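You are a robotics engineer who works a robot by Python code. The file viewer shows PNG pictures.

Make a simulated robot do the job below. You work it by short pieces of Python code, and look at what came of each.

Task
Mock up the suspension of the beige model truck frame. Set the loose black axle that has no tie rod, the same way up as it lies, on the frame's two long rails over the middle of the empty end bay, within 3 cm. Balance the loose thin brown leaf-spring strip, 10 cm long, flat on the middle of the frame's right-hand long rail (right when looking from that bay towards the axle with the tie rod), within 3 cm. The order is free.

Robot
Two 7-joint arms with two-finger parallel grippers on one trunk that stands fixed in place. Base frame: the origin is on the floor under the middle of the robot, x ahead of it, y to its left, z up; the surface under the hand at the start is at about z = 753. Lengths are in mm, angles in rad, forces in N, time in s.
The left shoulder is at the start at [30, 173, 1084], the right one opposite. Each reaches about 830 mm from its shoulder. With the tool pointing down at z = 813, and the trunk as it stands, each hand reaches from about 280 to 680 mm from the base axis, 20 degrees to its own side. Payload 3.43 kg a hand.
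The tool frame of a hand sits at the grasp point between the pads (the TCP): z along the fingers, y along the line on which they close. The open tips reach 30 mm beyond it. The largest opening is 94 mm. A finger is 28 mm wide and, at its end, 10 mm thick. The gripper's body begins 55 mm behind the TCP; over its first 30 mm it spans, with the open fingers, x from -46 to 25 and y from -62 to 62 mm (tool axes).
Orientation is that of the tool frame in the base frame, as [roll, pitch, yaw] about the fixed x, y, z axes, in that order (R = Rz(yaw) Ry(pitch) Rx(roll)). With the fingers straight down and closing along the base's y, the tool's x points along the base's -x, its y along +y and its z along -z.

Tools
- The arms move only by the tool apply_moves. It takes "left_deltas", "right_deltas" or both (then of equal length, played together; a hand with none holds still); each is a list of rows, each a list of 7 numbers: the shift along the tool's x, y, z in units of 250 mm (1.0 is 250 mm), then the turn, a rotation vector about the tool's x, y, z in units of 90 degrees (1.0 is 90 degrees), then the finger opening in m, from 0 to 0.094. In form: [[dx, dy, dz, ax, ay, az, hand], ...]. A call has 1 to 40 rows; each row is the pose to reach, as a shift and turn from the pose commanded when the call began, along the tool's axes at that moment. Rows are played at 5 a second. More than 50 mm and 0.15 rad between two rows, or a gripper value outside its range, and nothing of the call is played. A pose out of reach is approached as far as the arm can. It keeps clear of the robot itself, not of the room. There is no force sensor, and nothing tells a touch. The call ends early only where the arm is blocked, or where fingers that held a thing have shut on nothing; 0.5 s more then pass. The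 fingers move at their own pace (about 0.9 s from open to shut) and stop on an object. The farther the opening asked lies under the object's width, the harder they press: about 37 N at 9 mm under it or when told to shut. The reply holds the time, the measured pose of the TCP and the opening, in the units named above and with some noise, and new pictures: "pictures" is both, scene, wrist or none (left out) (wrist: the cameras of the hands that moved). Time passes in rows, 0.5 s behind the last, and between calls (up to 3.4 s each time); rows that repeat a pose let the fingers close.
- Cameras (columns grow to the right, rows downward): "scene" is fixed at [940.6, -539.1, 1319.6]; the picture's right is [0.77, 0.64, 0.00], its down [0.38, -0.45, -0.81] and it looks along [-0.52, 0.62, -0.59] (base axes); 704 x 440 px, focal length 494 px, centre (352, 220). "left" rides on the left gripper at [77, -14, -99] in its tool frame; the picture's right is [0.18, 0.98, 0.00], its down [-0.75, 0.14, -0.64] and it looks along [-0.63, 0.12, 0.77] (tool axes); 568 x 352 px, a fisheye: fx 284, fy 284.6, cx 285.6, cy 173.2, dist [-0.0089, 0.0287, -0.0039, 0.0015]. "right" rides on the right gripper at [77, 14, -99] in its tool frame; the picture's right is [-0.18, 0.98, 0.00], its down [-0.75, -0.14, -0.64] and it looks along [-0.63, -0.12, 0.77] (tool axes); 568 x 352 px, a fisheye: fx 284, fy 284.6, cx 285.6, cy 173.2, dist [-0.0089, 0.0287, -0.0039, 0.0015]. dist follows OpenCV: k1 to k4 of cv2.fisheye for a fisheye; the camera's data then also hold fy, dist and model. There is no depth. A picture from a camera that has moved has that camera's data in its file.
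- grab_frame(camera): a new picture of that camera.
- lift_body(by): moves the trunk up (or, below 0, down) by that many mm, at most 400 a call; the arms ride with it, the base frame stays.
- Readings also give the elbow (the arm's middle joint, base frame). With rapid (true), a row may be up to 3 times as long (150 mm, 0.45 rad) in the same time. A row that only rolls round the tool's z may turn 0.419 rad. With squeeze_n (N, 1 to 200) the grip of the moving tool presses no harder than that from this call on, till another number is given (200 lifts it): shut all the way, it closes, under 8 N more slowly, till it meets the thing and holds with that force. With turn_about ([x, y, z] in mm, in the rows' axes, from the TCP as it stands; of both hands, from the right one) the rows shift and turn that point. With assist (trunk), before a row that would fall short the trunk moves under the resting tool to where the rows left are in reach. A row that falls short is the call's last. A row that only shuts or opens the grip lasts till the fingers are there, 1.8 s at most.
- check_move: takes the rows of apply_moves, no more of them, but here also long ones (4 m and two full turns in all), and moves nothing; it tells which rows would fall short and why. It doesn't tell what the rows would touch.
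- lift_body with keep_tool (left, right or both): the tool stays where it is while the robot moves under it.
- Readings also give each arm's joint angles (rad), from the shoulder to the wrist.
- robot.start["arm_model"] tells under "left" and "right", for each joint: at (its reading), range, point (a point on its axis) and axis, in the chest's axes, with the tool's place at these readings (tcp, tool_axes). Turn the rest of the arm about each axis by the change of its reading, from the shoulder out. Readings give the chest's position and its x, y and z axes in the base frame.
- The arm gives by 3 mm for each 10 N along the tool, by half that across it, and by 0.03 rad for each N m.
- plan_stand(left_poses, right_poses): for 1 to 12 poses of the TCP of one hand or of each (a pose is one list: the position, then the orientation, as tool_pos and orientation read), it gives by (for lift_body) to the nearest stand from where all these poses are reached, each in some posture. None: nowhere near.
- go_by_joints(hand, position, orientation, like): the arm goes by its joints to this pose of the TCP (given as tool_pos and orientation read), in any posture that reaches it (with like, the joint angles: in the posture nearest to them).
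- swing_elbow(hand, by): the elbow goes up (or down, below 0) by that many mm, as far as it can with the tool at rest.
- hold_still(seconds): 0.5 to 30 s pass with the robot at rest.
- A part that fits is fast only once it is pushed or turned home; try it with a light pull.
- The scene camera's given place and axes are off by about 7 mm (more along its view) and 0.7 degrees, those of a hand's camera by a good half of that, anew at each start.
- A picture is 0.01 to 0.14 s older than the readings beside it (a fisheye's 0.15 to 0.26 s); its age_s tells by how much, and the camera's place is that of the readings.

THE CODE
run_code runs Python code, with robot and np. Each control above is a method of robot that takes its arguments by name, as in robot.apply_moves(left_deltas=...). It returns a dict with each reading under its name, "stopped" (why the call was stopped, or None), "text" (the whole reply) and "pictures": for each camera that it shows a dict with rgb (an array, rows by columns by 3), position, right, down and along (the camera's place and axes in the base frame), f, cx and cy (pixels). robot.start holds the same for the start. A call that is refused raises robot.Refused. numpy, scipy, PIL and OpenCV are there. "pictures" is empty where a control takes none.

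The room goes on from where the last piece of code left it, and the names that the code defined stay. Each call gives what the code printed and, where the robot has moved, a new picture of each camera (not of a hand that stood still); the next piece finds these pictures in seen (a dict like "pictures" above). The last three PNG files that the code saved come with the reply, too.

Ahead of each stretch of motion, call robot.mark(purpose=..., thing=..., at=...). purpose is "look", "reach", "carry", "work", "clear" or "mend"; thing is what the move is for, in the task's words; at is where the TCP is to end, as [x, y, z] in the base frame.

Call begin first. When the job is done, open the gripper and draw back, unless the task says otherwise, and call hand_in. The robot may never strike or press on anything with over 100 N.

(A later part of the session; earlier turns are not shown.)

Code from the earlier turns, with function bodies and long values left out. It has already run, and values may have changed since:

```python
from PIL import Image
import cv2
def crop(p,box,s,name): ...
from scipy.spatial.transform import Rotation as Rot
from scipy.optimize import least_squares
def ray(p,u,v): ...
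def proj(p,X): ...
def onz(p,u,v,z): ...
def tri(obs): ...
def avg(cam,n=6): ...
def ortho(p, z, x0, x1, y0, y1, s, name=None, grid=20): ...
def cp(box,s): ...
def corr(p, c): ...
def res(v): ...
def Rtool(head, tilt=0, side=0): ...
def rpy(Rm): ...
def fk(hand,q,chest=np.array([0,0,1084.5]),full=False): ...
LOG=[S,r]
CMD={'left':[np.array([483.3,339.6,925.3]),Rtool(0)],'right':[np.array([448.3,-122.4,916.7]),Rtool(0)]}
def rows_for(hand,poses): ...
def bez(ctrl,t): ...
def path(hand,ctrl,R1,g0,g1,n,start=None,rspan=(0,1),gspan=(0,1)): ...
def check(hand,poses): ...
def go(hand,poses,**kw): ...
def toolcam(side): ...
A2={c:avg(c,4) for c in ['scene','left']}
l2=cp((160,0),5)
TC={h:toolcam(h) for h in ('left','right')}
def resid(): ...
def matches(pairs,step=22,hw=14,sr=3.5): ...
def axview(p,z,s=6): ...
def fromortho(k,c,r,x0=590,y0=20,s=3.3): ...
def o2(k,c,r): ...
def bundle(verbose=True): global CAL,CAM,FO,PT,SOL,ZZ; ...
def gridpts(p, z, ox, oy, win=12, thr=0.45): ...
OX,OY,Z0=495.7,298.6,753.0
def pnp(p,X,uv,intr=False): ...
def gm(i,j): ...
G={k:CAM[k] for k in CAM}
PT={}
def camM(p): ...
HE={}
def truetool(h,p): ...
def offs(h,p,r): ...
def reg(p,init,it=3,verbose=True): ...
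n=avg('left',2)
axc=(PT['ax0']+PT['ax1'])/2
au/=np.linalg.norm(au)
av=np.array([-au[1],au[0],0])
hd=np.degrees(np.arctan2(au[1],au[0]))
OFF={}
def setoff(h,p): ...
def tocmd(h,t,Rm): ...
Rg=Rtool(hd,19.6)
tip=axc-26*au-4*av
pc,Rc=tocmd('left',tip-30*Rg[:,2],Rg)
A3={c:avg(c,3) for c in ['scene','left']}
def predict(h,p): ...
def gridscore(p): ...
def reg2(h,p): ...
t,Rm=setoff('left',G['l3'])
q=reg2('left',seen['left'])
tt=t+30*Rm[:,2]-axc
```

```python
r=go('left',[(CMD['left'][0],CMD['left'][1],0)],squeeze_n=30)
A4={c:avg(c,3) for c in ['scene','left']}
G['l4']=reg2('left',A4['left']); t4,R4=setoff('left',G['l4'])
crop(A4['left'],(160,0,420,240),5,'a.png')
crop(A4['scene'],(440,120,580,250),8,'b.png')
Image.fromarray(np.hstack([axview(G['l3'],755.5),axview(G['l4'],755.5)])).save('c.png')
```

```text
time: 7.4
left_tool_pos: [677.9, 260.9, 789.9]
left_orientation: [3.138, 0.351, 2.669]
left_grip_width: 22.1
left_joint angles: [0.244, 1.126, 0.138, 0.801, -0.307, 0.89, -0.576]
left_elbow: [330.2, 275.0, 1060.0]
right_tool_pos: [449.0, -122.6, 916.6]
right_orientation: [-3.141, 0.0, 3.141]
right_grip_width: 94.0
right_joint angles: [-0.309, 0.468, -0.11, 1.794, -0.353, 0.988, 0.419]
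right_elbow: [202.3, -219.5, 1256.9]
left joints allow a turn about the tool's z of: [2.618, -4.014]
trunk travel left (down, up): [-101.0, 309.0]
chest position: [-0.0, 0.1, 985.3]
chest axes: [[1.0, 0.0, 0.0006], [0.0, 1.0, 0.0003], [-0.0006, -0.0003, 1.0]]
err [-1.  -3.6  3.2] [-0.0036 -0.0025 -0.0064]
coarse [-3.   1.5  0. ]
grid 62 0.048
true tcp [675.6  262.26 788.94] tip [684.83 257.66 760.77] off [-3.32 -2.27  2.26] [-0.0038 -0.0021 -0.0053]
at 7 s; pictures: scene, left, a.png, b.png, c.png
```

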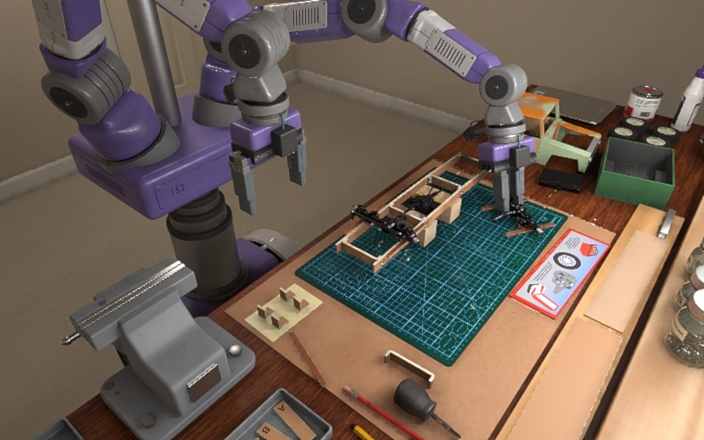

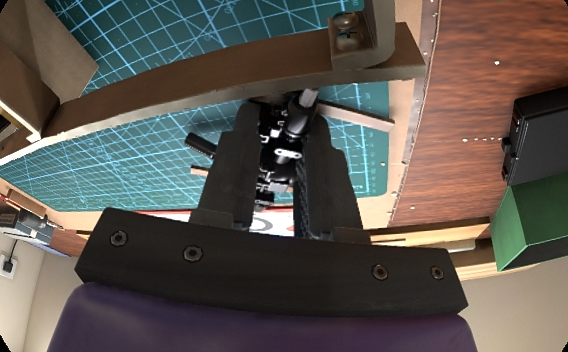

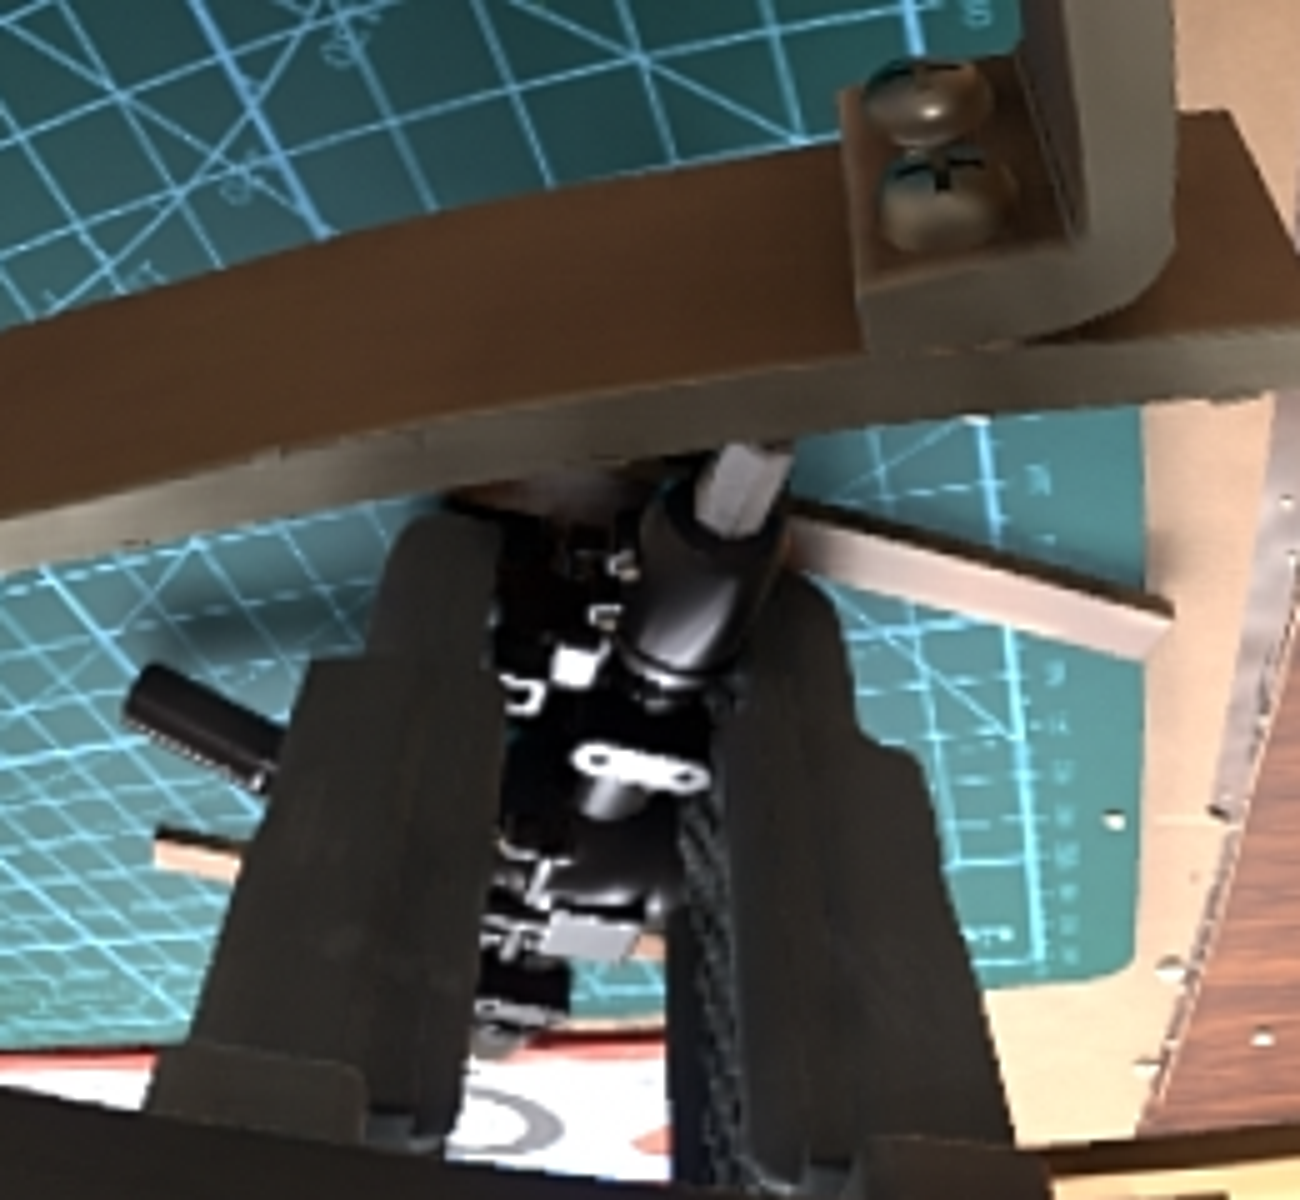

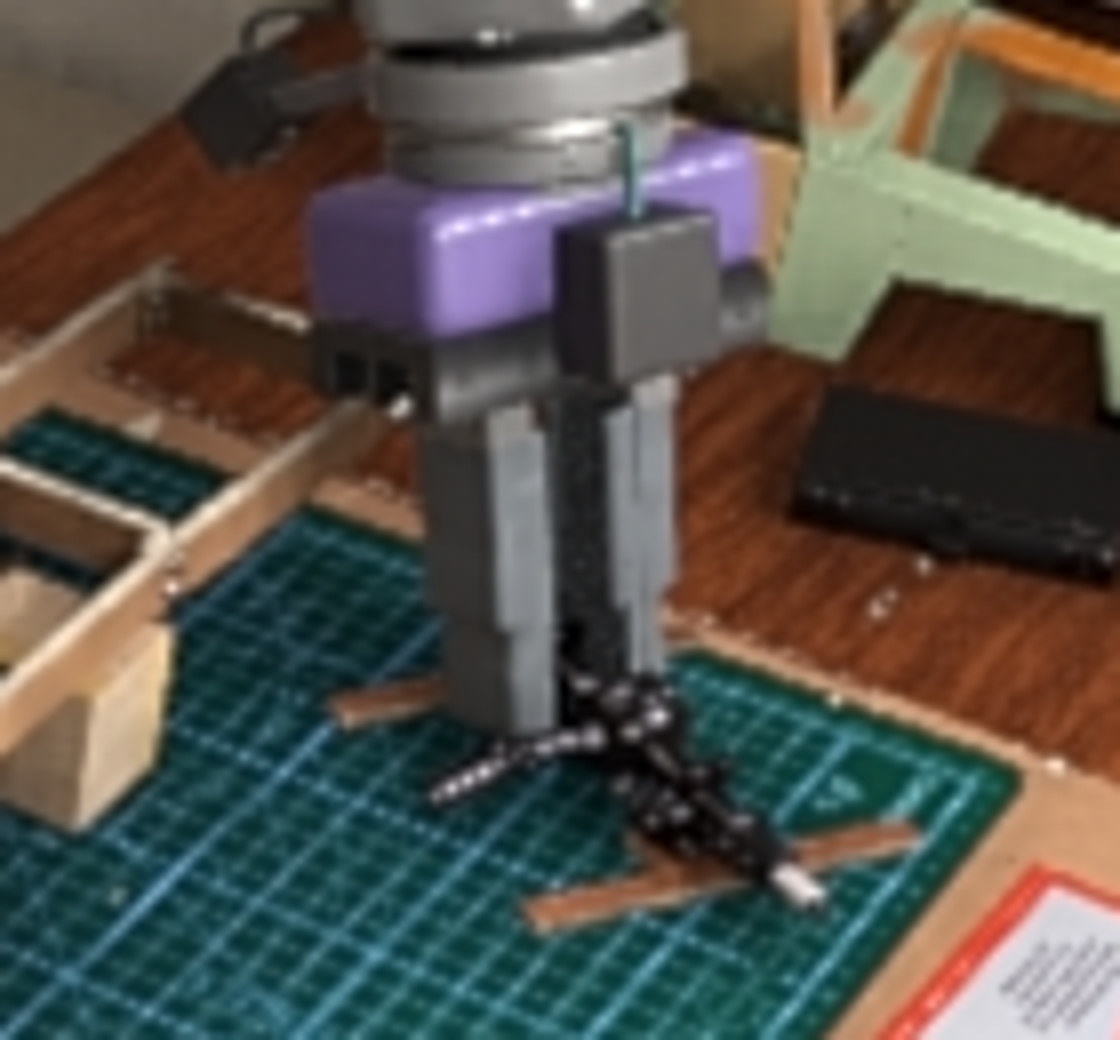

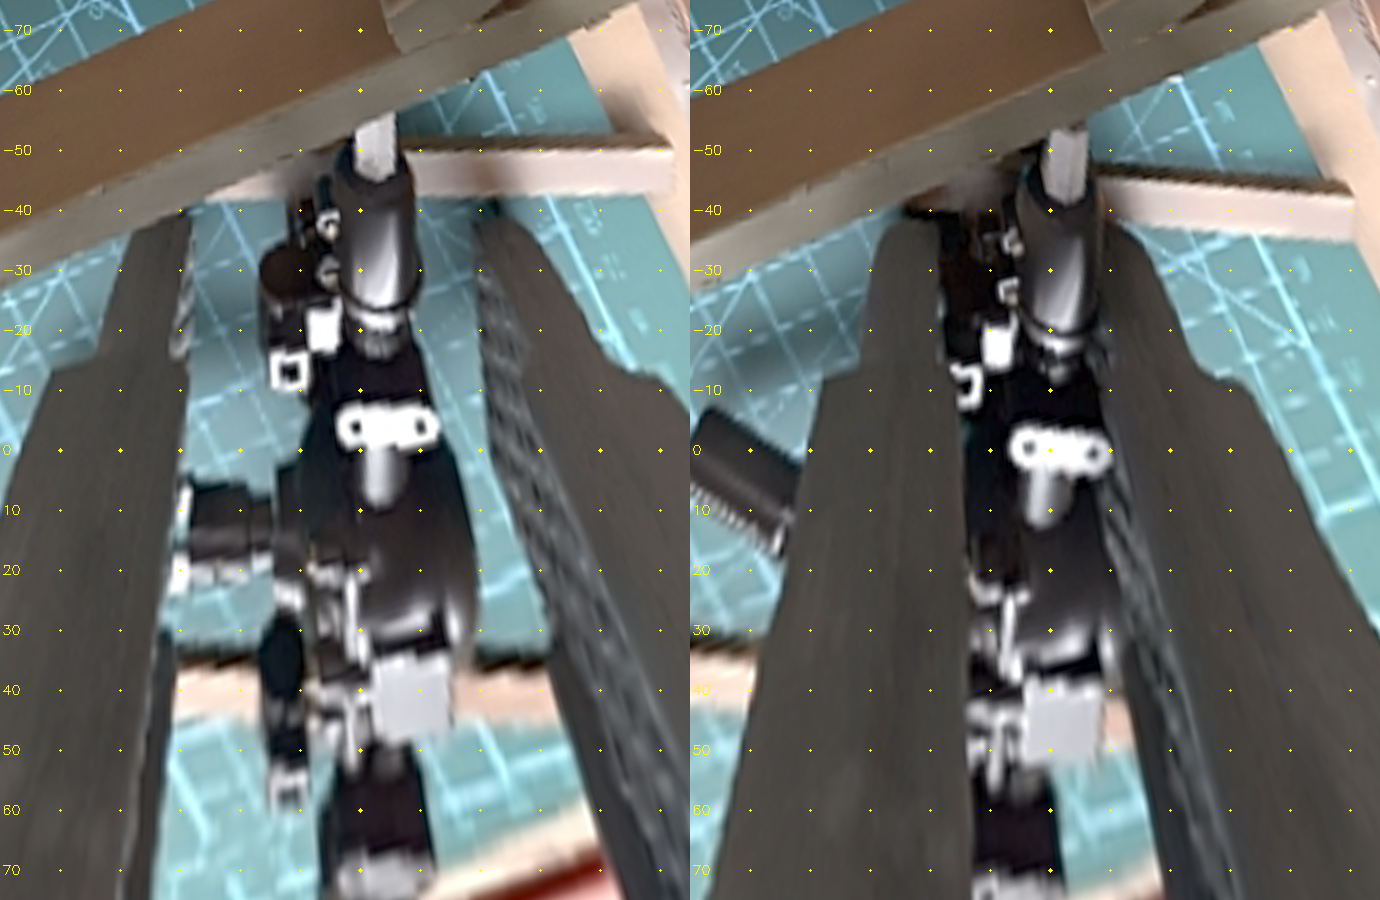

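```python
s4=cp((440,120),8)
Rax0=np.stack([au,av,[0,0,1]],1); oax0=np.array([axc[0],axc[1],753.])-2.5*au
MOD={k:Rax0.T@(PT[k]-oax0) for k in ['ax0','ax1','sp0a','sp0b','sp1a','sp1b','shaft']}
for k in MOD:
    if k[:2]=='sp': MOD[k][2]=2.0
print({k:v.round(1) for k,v in MOD.items()})
def fitax(obs,o0,R0):
    def f(v):
        Rm=Rot.from_rotvec(v[3:]).as_matrix()@R0
        return np.concatenate([proj(p,o0+v[:3]+Rm@MOD[k])-uv for p,k,uv in obs])
    s=least_squares(f,np.zeros(6),x_scale='jac'); Rm=Rot.from_rotvec(s.x[3:]).as_matrix()@R0
    print('axle',(o0+s.x[:3]).round(1),Rot.from_matrix(Rm).as_euler('xyz',degrees=True).round(1),s.fun.round(1))
    return o0+s.x[:3],Rm
oa,Ra=fitax([(G['l4'],'sp0b',l2(1160,638)),(G['l4'],'sp1a',l2(157,852)),(G['l4'],'shaft',l2(140,695)),(G['l4'],'ax0',l2(742,487)),
 (G['s'],'sp0a',s4(335,712)),(G['s'],'sp1a',s4(525,918)),(G['s'],'sp1b',s4(912,832)),(G['s'],'ax1',s4(795,884)),(G['s'],'shaft',s4(430,799))],oax0,Rax0)
inh=(R4.T@(oa-t4),R4.T@Ra)
Rbay=Rot.from_euler('z',-2,degrees=True).as_matrix(); obay=np.array([578,250.5,807.7])
def toolfor(o,Rm):
    Rt=Rm@inh[1].T; return o-Rt@inh[0],Rt
pc,Rc=tocmd('left',*toolfor(obay+[0,0,14],Rbay)); p0=CMD['left'][0]
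ps=path('left',[p0+[0,0,85],p0+[-5,0,115],pc+[15,0,45],pc],Rc,0,0,18,rspan=(0.12,0.95))
check('left',ps)
for p,Rm,g in ps:
    X=np.array([p+OFF['left'][0]+Rm@(inh[0]+inh[1]@m) for m in list(MOD.values())+[np.array([-72,0,12])]])
    print(X[:,0].min().round(),X[:,2].min().round(),end=' | ')
```

```text
{'ax0': array([-60.1,   0. ,  14.6]), 'ax1': array([65.1,  0. , 14.7]), 'sp0a': array([-42.4, -51.5,   2. ]), 'sp0b': array([-43.7,  51.4,   2. ]), 'sp1a': array([ 43.5, -54.3,   2. ]), 'sp1b': array([43.4, 50.3,  2. ]), 'shaft': array([ -0.9, -52.9,   6.6])}
axle [708.9 248.3 753.1] [  0.5   0.3 -31. ] [-0.3 -0.2 -0.6 -0.7  0.5  0.7  0.2  0.  -0.   0.3  0.2  0.6 -0.3 -0.9  0.5 -0.2 -0.3 -0.4]
every row is in reach
646.0 757.0 | 646.0 765.0 | 646.0 777.0 | 645.0 792.0 | 643.0 807.0 | 637.0 822.0 | 629.0 834.0 | 617.0 844.0 | 603.0 851.0 | 585.0 855.0 | 567.0 855.0 | 549.0 853.0 | 534.0 848.0 | 522.0 842.0 | 513.0 835.0 | 509.0 829.0 | 507.0 825.0 | 506.0 823.0 |
at 7 s; pictures: scene
```

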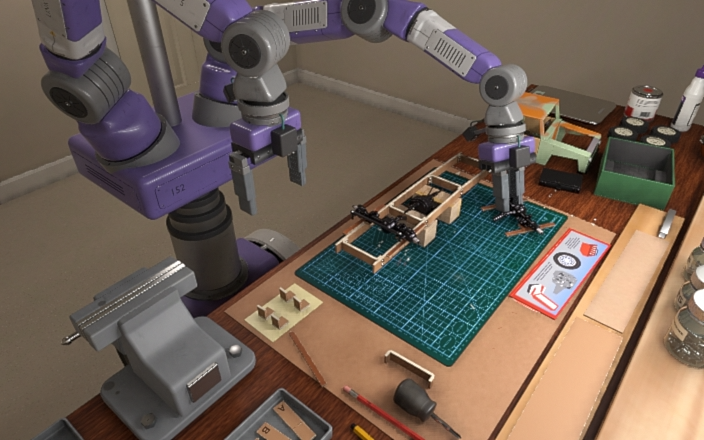

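```python
pend,_=tocmd('left',*toolfor(obay,Rbay))
robot.mark(purpose='carry',thing='loose black axle without tie rod',at=[float(x) for x in pend])
r=go('left',path('left',[p0+[0,0,50],p0+[-8,0,70]],Rot.from_euler('z',5,degrees=True).as_matrix()@CMD['left'][1],0,0,6,rspan=(0.3,1)))
A5={c:avg(c,3) for c in ['scene','left','right']}
G['l5']=reg2('left',A5['left']); t5,R5=setoff('left',G['l5'])
def overlay(p,box,s,name,Xs):
    im=np.array(Image.fromarray(p['rgb']).crop(box).resize((int((box[2]-box[0])*s),int((box[3]-box[1])*s)),Image.BICUBIC))
    for X in Xs:
        u=(proj(p,X)+.5-box[:2])*s; cv2.circle(im,(int(round(u[0])),int(round(u[1]))),4,(255,0,255),1)
    Image.fromarray(im).save(name)
Xs=[t5+R5@(inh[0]+inh[1]@m) for m in MOD.values()]
overlay(G['l5'],(160,0,420,240),5,'a.png',Xs)
overlay(dict(G['s'],rgb=A5['scene']['rgb']),(440,110,580,240),8,'b.png',Xs)
overlay(dict(G['r1'],rgb=A5['right']['rgb']),(470,160,568,260),8,'c.png',Xs)
```

```text
time: 9.1
left_tool_pos: [671.1, 264.0, 855.9]
left_orientation: [3.134, 0.35, 2.76]
left_grip_width: 22.1
left_joint angles: [0.192, 0.976, 0.101, 0.892, -0.304, 0.935, -0.449]
left_elbow: [313.0, 272.5, 1106.8]
right_tool_pos: [446.8, -123.0, 915.5]
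right_orientation: [-3.141, 0.0, 3.141]
right_grip_width: 94.0
right_joint angles: [-0.309, 0.468, -0.11, 1.794, -0.353, 0.988, 0.419]
right_elbow: [202.3, -219.5, 1256.9]
left joints allow a turn about the tool's z of: [2.793, -3.84]
trunk travel left (down, up): [-101.0, 309.0]
chest position: [0.5, 0.3, 985.3]
chest axes: [[1.0, 0.0, -0.0001], [0.0, 1.0, 0.0], [0.0001, 0.0, 1.0]]
err [ 0.2 -0.5 -0.8] [ 0.0005 -0.0033 -0.0013]
coarse [-4.    1.25 -2.  ]
grid 86 0.042
true tcp [667.62 263.19 855.17] tip [677.26 259.45 827.01] off [-3.31 -1.34 -1.51] [-0.0015 -0.0044 -0.008 ]
at 9 s; pictures: scene, left, a.png, b.png, c.png
```

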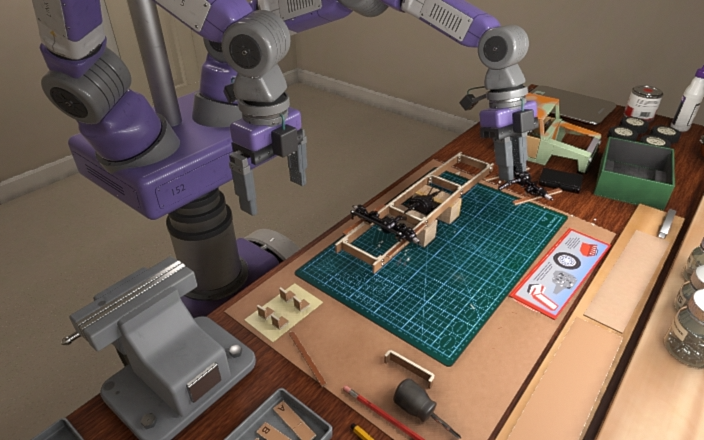

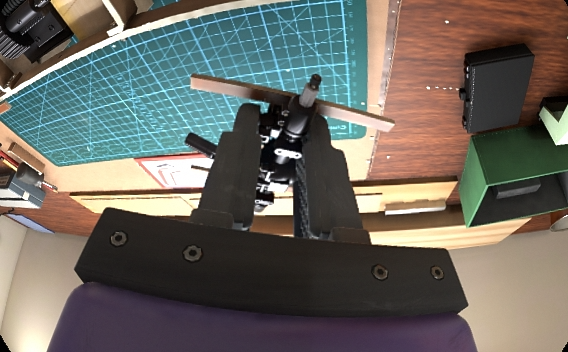

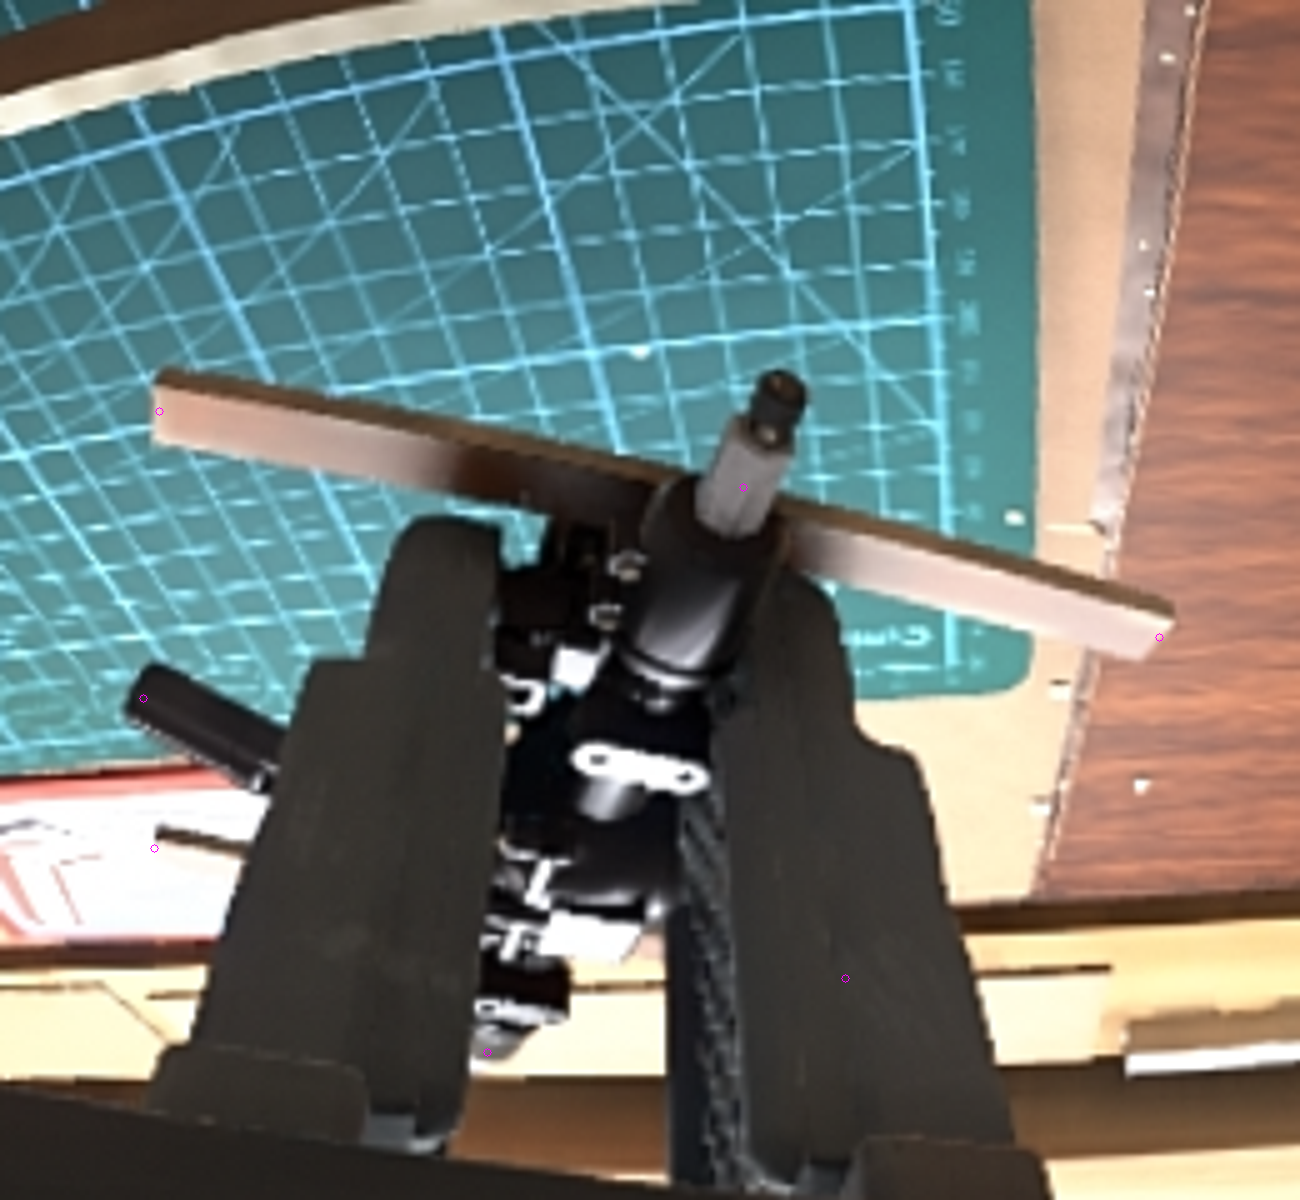

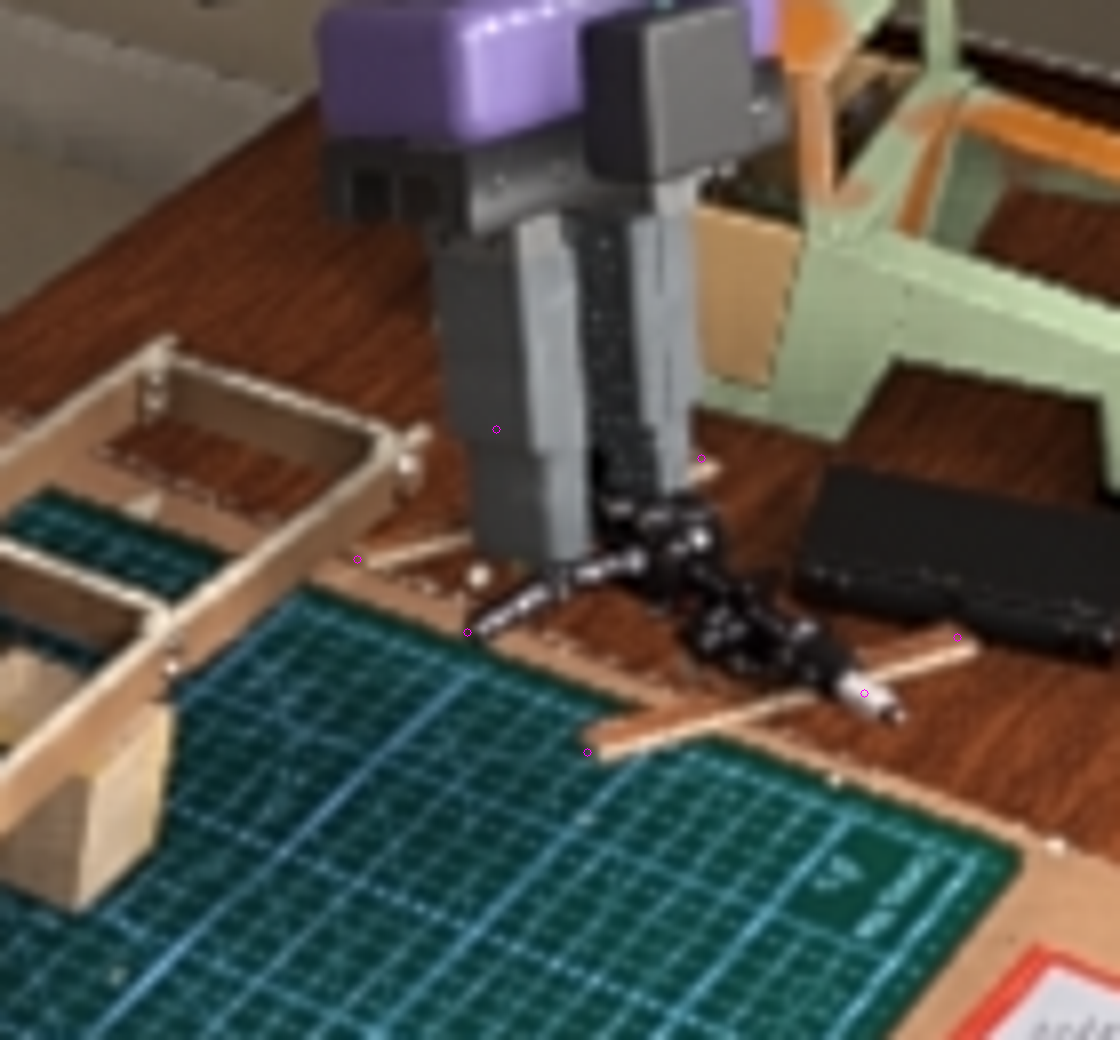

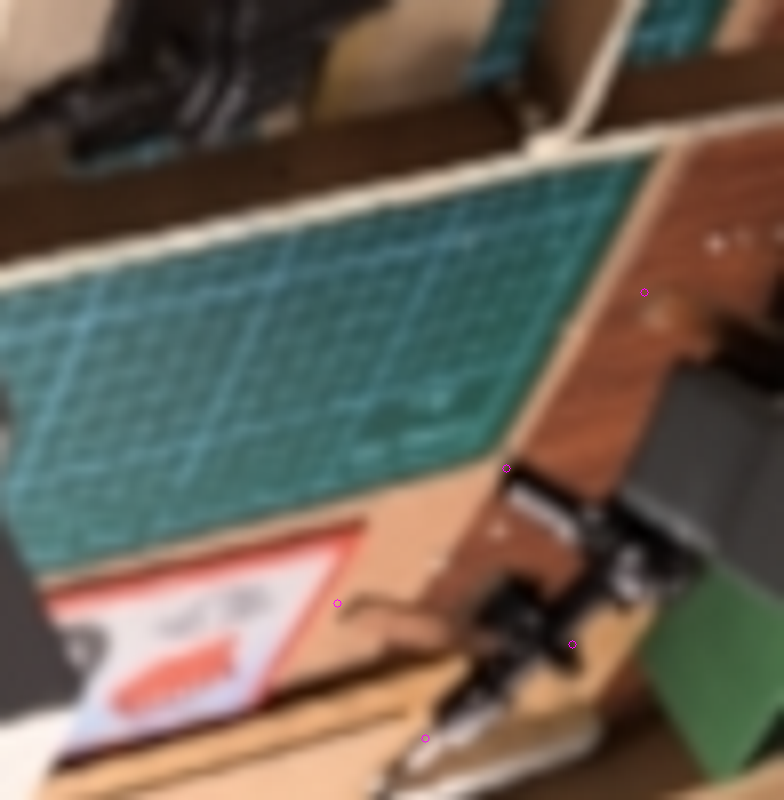

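```python
def path(hand,ctrl,R1,g0,g1,n,start=None,rspan=(0,1),gspan=(0,1)):
    p0,R0=start or CMD[hand]; rv=Rot.from_matrix(R0.T@R1).as_rotvec(); out=[]
    for i in range(1,n+1):
        t=i/n; t=6*t**2-8*t**3+3*t**4
        tr=np.clip((t-rspan[0])/(rspan[1]-rspan[0]),0,1); tg=np.clip((t-gspan[0])/(gspan[1]-gspan[0]),0,1)
        out.append((bez([p0]+list(ctrl),t),R0@Rot.from_rotvec(rv*tr).as_matrix(),g0+(g1-g0)*tg))
    return out
OFF['left']=(np.array([-2,0,0.]),Rot.from_rotvec([-0.002,0,-0.003]).as_matrix())
pc,Rc=tocmd('left',*toolfor(obay+[0,0,10],Rbay)); p0=CMD['left'][0]
ps=path('left',[p0+[-20,0,35],pc+[15,0,45],pc],Rc,0,0,14,rspan=(0,0.95))
r=go('left',ps)
A6={c:avg(c,3) for c in ['scene','left','right']}
G['l6']=reg2('left',A6['left']); t6,R6=setoff('left',G['l6'])
print('axle',t6+R6@inh[0],Rot.from_matrix(R6@inh[1]).as_euler('xyz',degrees=True))
Xs=[t6+R6@(inh[0]+inh[1]@m) for m in MOD.values()]
overlay(G['l6'],(140,0,440,240),4.5,'a.png',Xs)
overlay(dict(G['s'],rgb=A6['scene']['rgb']),(400,110,520,220),10,'b.png',Xs)
overlay(dict(G['r1'],rgb=A6['right']['rgb']),(470,100,568,220),8,'c.png',Xs)
```

```text
time: 12.0
left_tool_pos: [543.5, 246.9, 853.9]
left_orientation: [-3.141, 0.353, -3.103]
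left_grip_width: 22.1
left_joint angles: [-0.056, 0.567, -0.209, 1.745, -0.424, 0.476, 0.218]
left_elbow: [234.2, 259.4, 1222.4]
right_tool_pos: [446.8, -123.1, 915.5]
right_orientation: [-3.141, 0.0, 3.141]
right_grip_width: 94.0
right_joint angles: [-0.309, 0.468, -0.11, 1.794, -0.353, 0.988, 0.419]
right_elbow: [198.9, -222.4, 1255.6]
left joints allow a turn about the tool's z of: [3.665, -4.014]
trunk travel left (down, up): [-101.0, 309.0]
chest position: [0.5, 0.3, 985.3]
chest axes: [[1.0, 0.0, 0.0], [0.0, 1.0, 0.0], [0.0, 0.0, 1.0]]
err [-0.5 -0.   0.4] [ 0.004  0.002 -0.   ]
coarse [-3.5 -1.   2.5]
grid 37 0.056
true tcp [541.18 243.98 855.07] tip [551.5  244.25 826.91] off [-2.81 -2.92  1.62] [ 0.0006  0.0033 -0.0015]
axle [577.06382148 247.72653591 819.20662079] [ 0.14180766  0.19576142 -1.91116881]
at 12 s; pictures: scene, left, a.png, b.png, c.png
```

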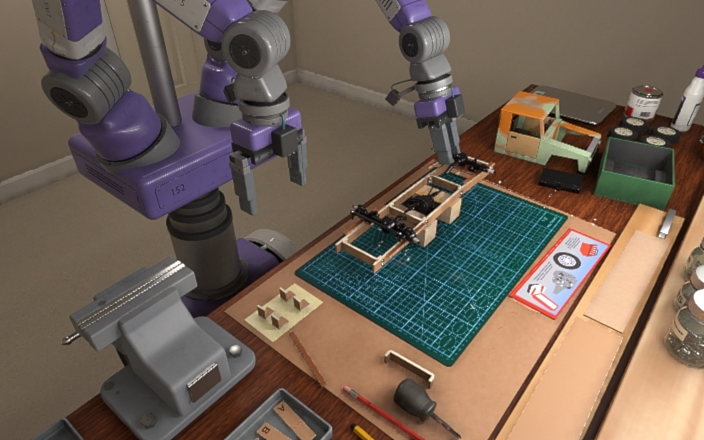

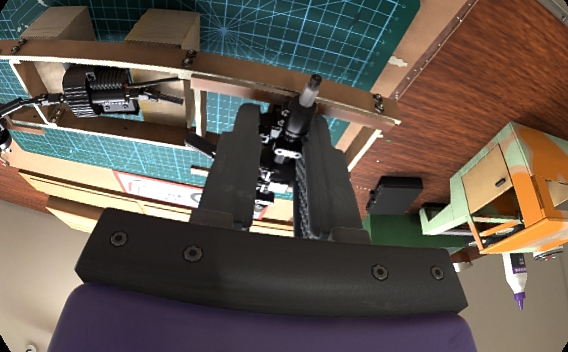

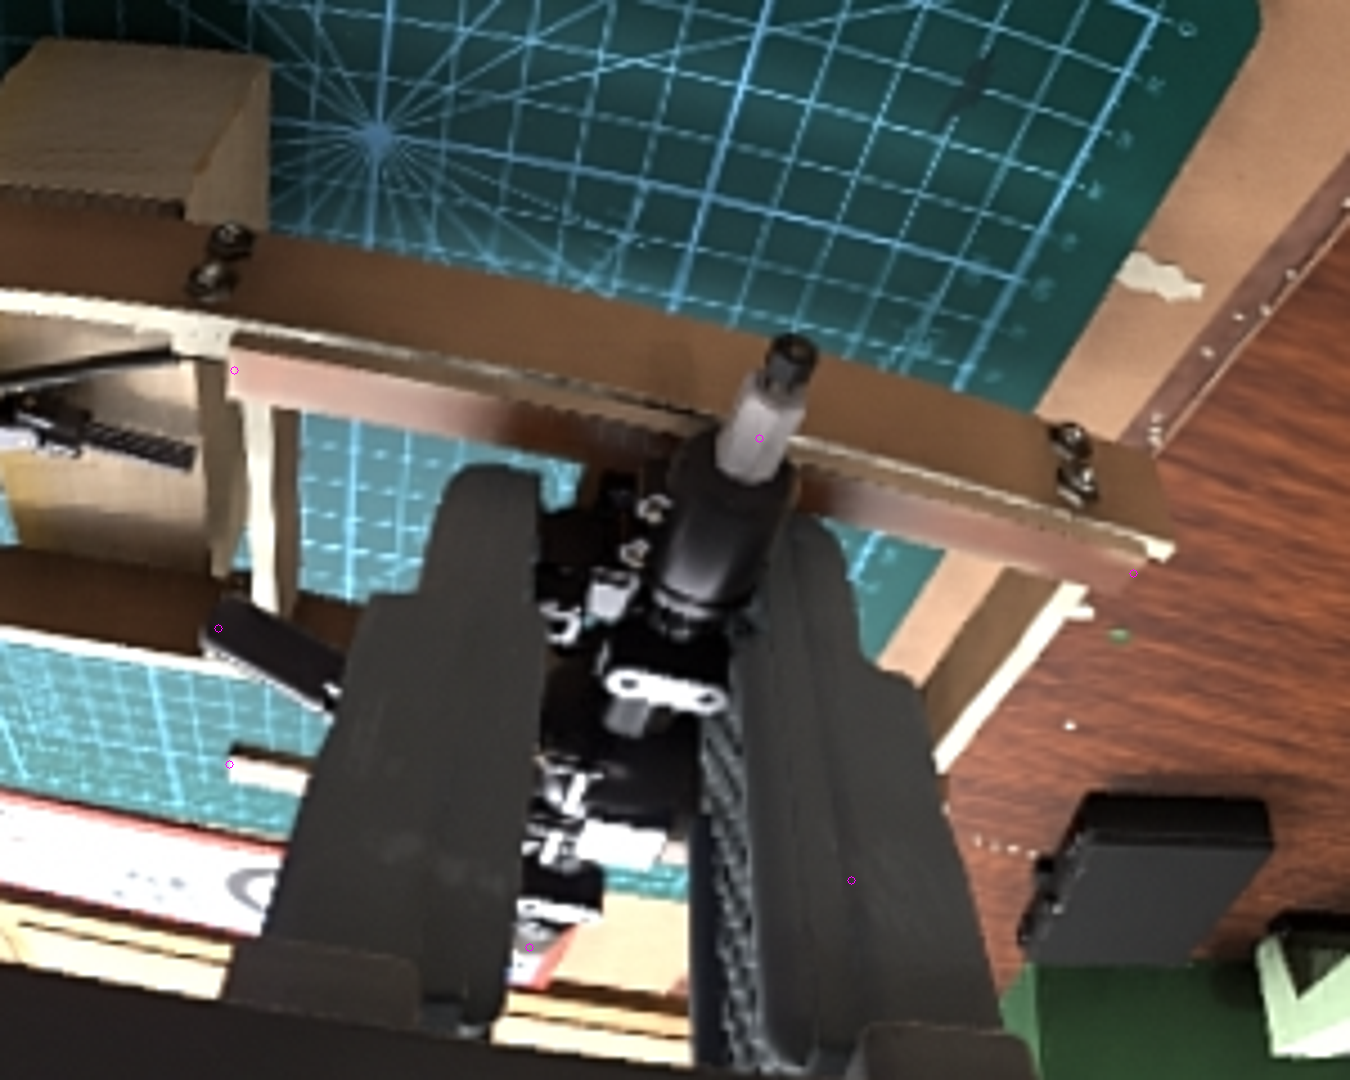

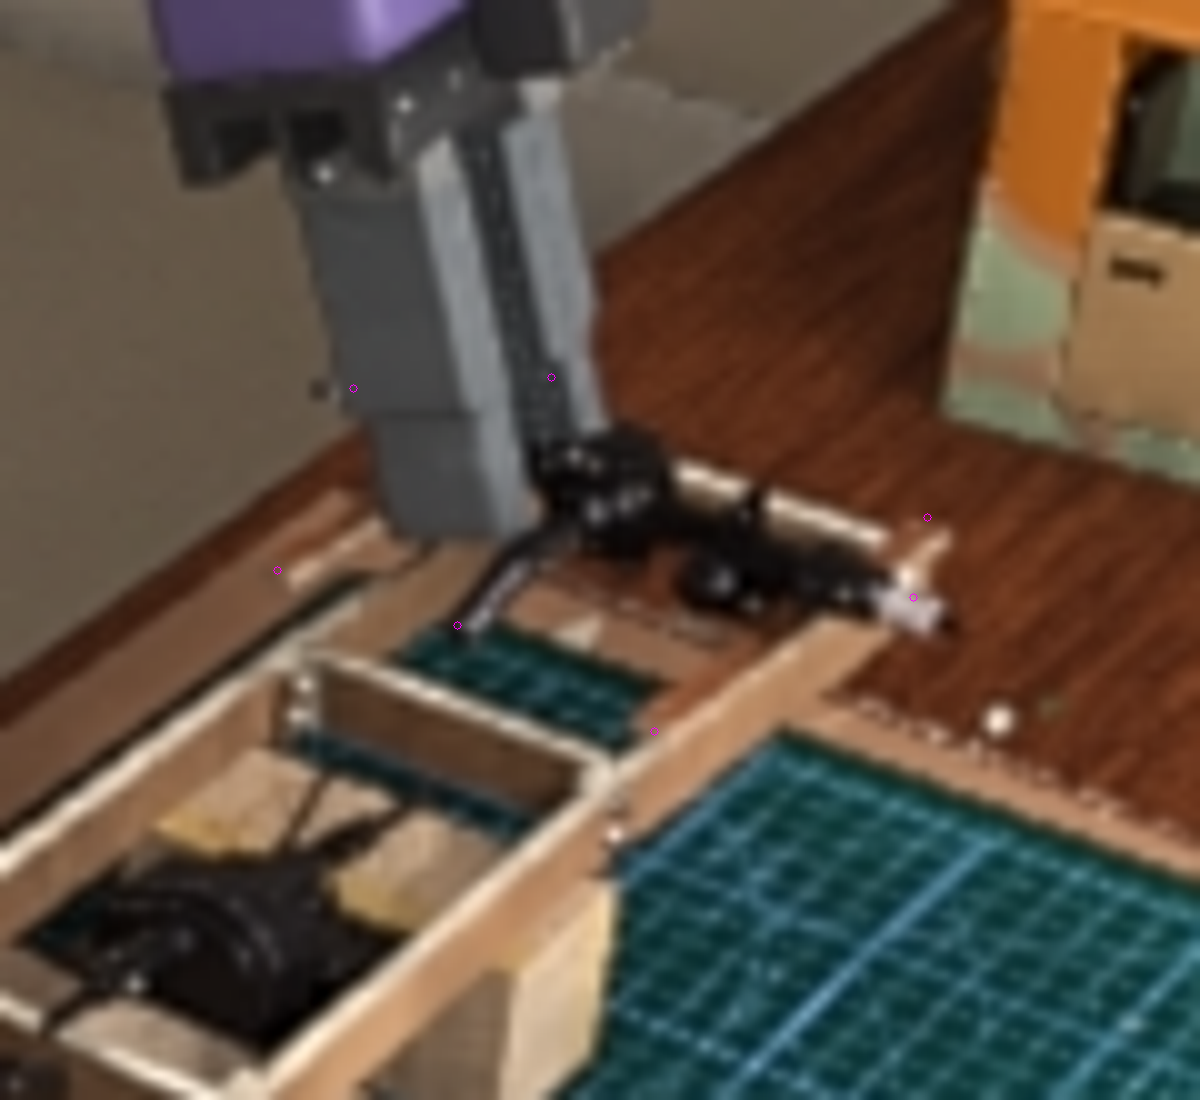

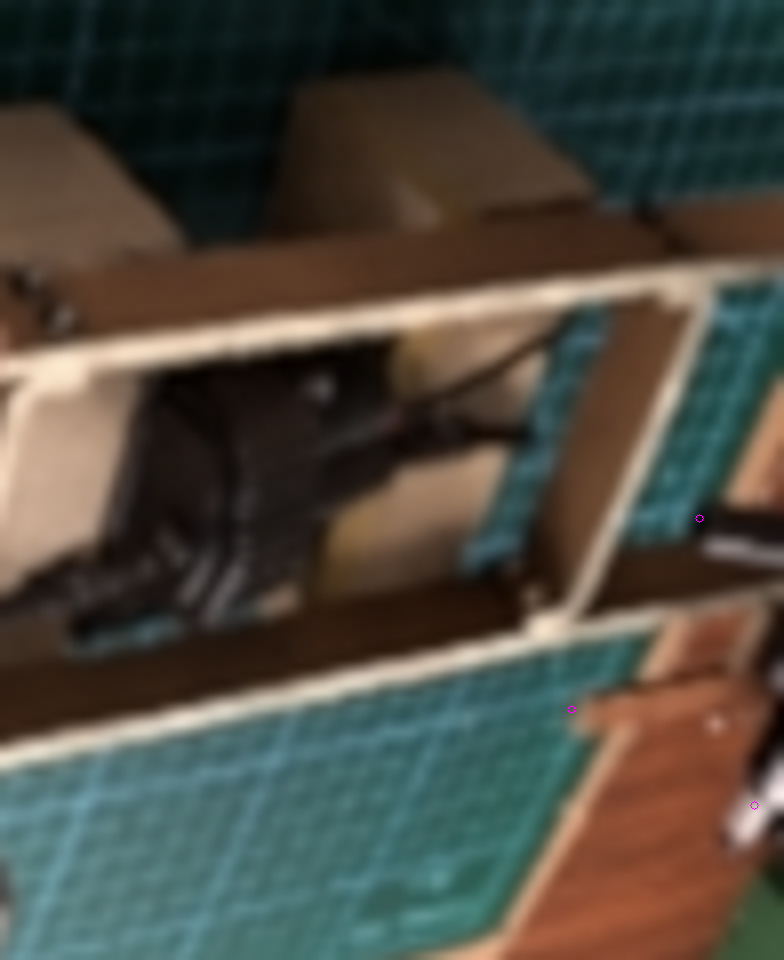

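```python
r=robot.hold_still(seconds=0.5); LOG.append(r); print(r['left_tool_pos'],r['left_orientation'],r['left_joint angles'],r['chest axes'])
A6={c:avg(c,4) for c in ['scene','left','right']}
G['l6']=reg2('left',A6['left']); t6,R6=setoff('left',G['l6'])
G['r6']=reg2('right',A6['right']); G['s6']=reg(A6['scene'],G['s'])
print(G['r6']['position']-G['r1']['position'],G['s6']['position']-G['s']['position'])
print('axle',t6+R6@inh[0],Rot.from_matrix(R6@inh[1]).as_euler('xyz',degrees=True))
Xs=[t6+R6@(inh[0]+inh[1]@m) for m in MOD.values()]
overlay(G['s6'],(400,110,520,220),10,'b.png',Xs)
ims=[ortho(G[c],807.7,520,560,30,330,4.5,grid=10) for c in ('l','l1','l6','r','r6','s')]
Image.fromarray(np.vstack(ims)).save('c.png')
```

```text
[543.5, 246.9, 854.1] [-3.141, 0.351, -3.103] [-0.056, 0.567, -0.209, 1.745, -0.424, 0.476, 0.218] [[1.0, 0.0, 0.0], [0.0, 1.0, 0.0], [0.0, 0.0, 1.0]]
coarse [-3.5 -1.   1. ]
grid 37 0.047
true tcp [541.17 243.94 853.63] tip [551.51 244.2  825.47] off [-2.82 -2.97  0.18] [ 0.0007  0.0027 -0.0021]
coarse [ 0.25 -2.   -0.5 ]
grid 46 0.045
grid 171 0.031
[-0.56109985 -0.51644033 -1.39343497] [ 0.15801109 -0.17152738 -0.22598493]
axle [577.08162828 247.65792729 817.78819422] [ 0.14721799  0.15925638 -1.94922986]
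at 13 s; pictures: scene, b.png, c.png
```

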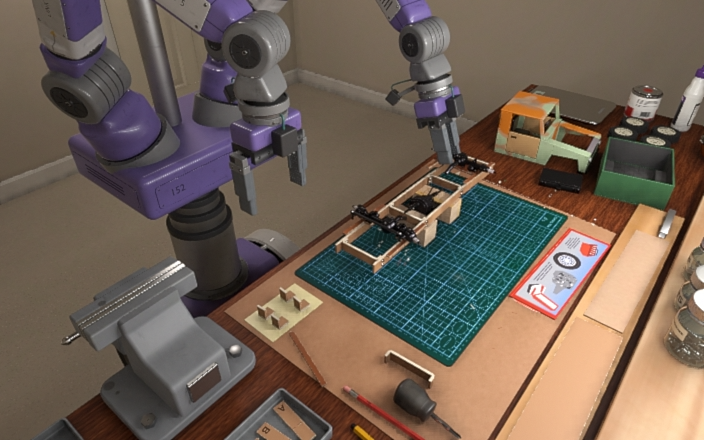

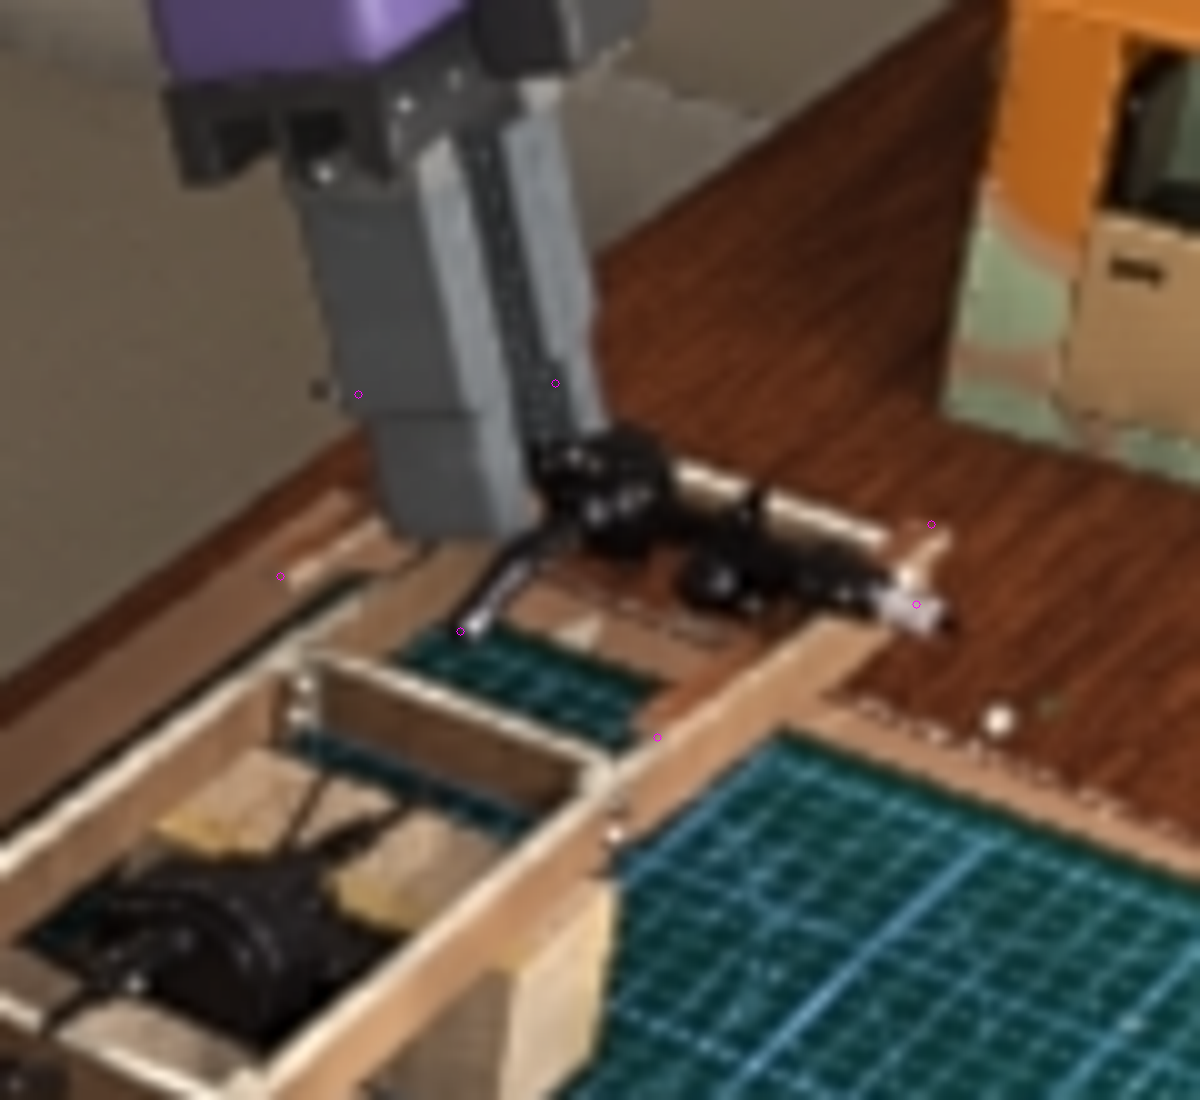

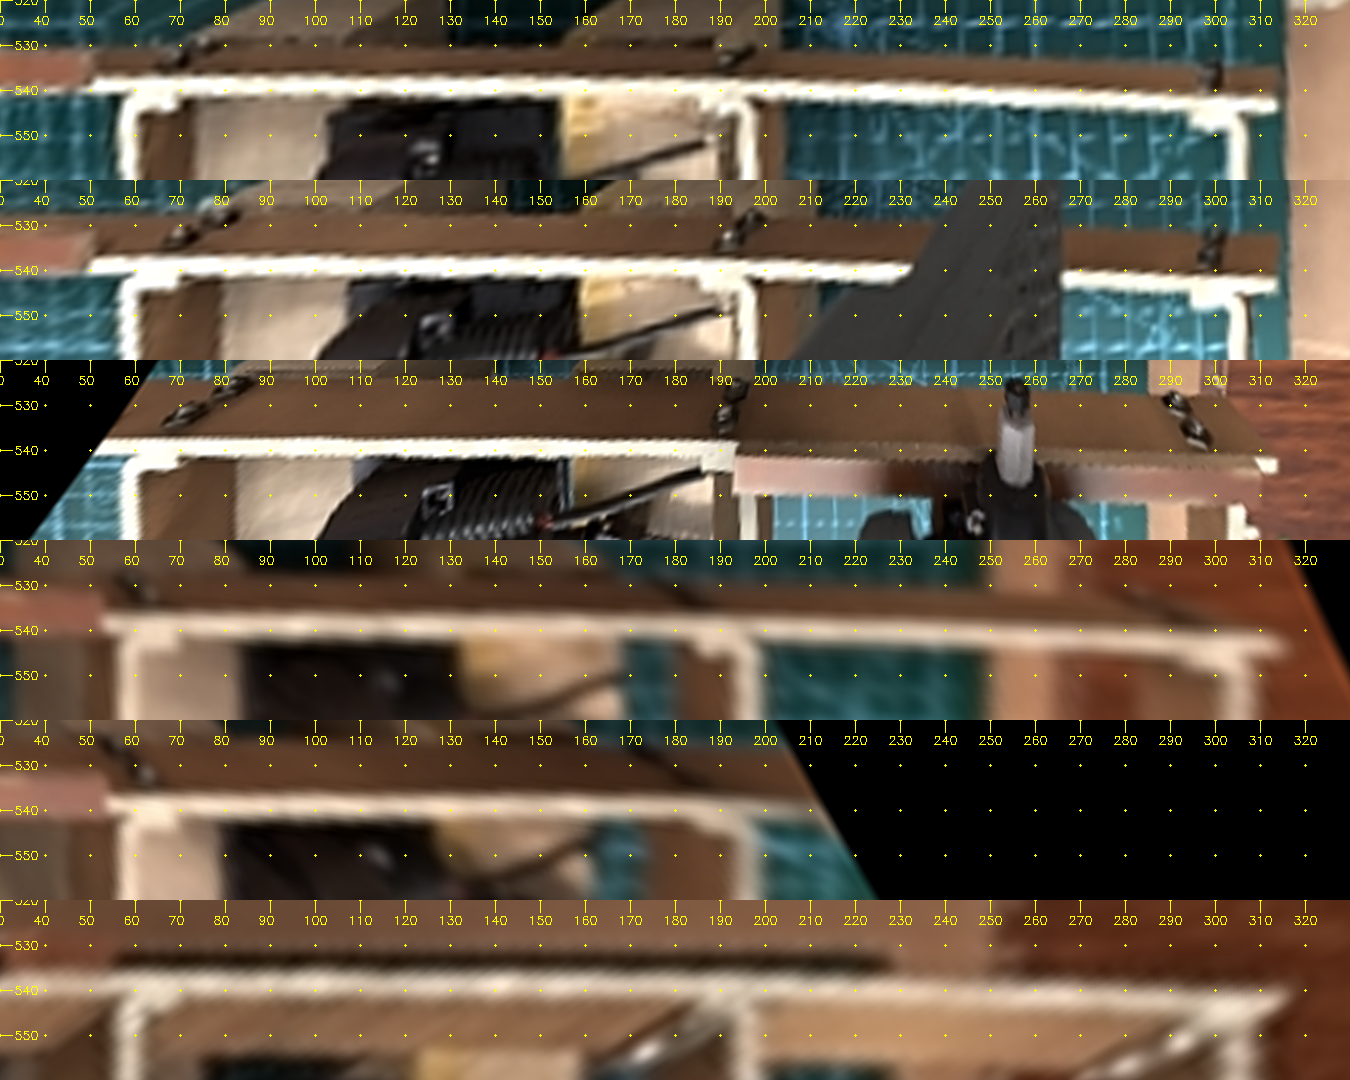

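```python
obay=np.array([577.7,249.5,808.1])
pc,Rc=tocmd('left',*toolfor(obay,Rbay))
ps=path('left',[pc],Rc,0,0,6)
r=go('left',ps)
A7={c:avg(c,4) for c in ['scene','left']}
G['l7']=reg2('left',A7['left']); t7,R7=setoff('left',G['l7'])
print('axle',t7+R7@inh[0],Rot.from_matrix(R7@inh[1]).as_euler('xyz',degrees=True))
Xs=[t7+R7@(inh[0]+inh[1]@m) for m in MOD.values()]
overlay(G['l7'],(140,0,440,240),4.5,'a.png',Xs)
overlay(dict(G['s6'],rgb=A7['scene']['rgb']),(400,110,520,220),10,'b.png',Xs)
```

```text
time: 13.8
left_tool_pos: [544.4, 248.4, 843.6]
left_orientation: [-3.13, 0.358, -3.1]
left_grip_width: 22.1
left_joint angles: [-0.035, 0.581, -0.204, 1.752, -0.421, 0.443, 0.209]
left_elbow: [237.1, 261.1, 1219.7]
right_tool_pos: [446.8, -123.1, 915.5]
right_orientation: [-3.141, 0.0, 3.141]
right_grip_width: 94.0
right_joint angles: [-0.309, 0.468, -0.11, 1.794, -0.353, 0.988, 0.419]
right_elbow: [198.9, -222.4, 1255.6]
left joints allow a turn about the tool's z of: [3.665, -4.014]
trunk travel left (down, up): [-101.0, 309.0]
chest position: [0.5, 0.2, 985.3]
chest axes: [[1.0, 0.0, 0.0], [0.0, 1.0, 0.0001], [0.0, -0.0001, 1.0]]
err [-0.1 -0.5 -0.1] [-0.0035 -0.0007  0.0001]
coarse [-2.5 -0.5  1. ]
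grid 25 0.061
true tcp [541.99 246.43 844.49] tip [552.47 246.49 816.38] off [-2.52 -2.45  0.81] [-0.004   0.0003 -0.0006]
axle [578.07744453 249.90866022 808.80613824] [-0.26329739 -0.14355479 -1.91487618]
at 14 s; pictures: scene, left, a.png, b.png
```

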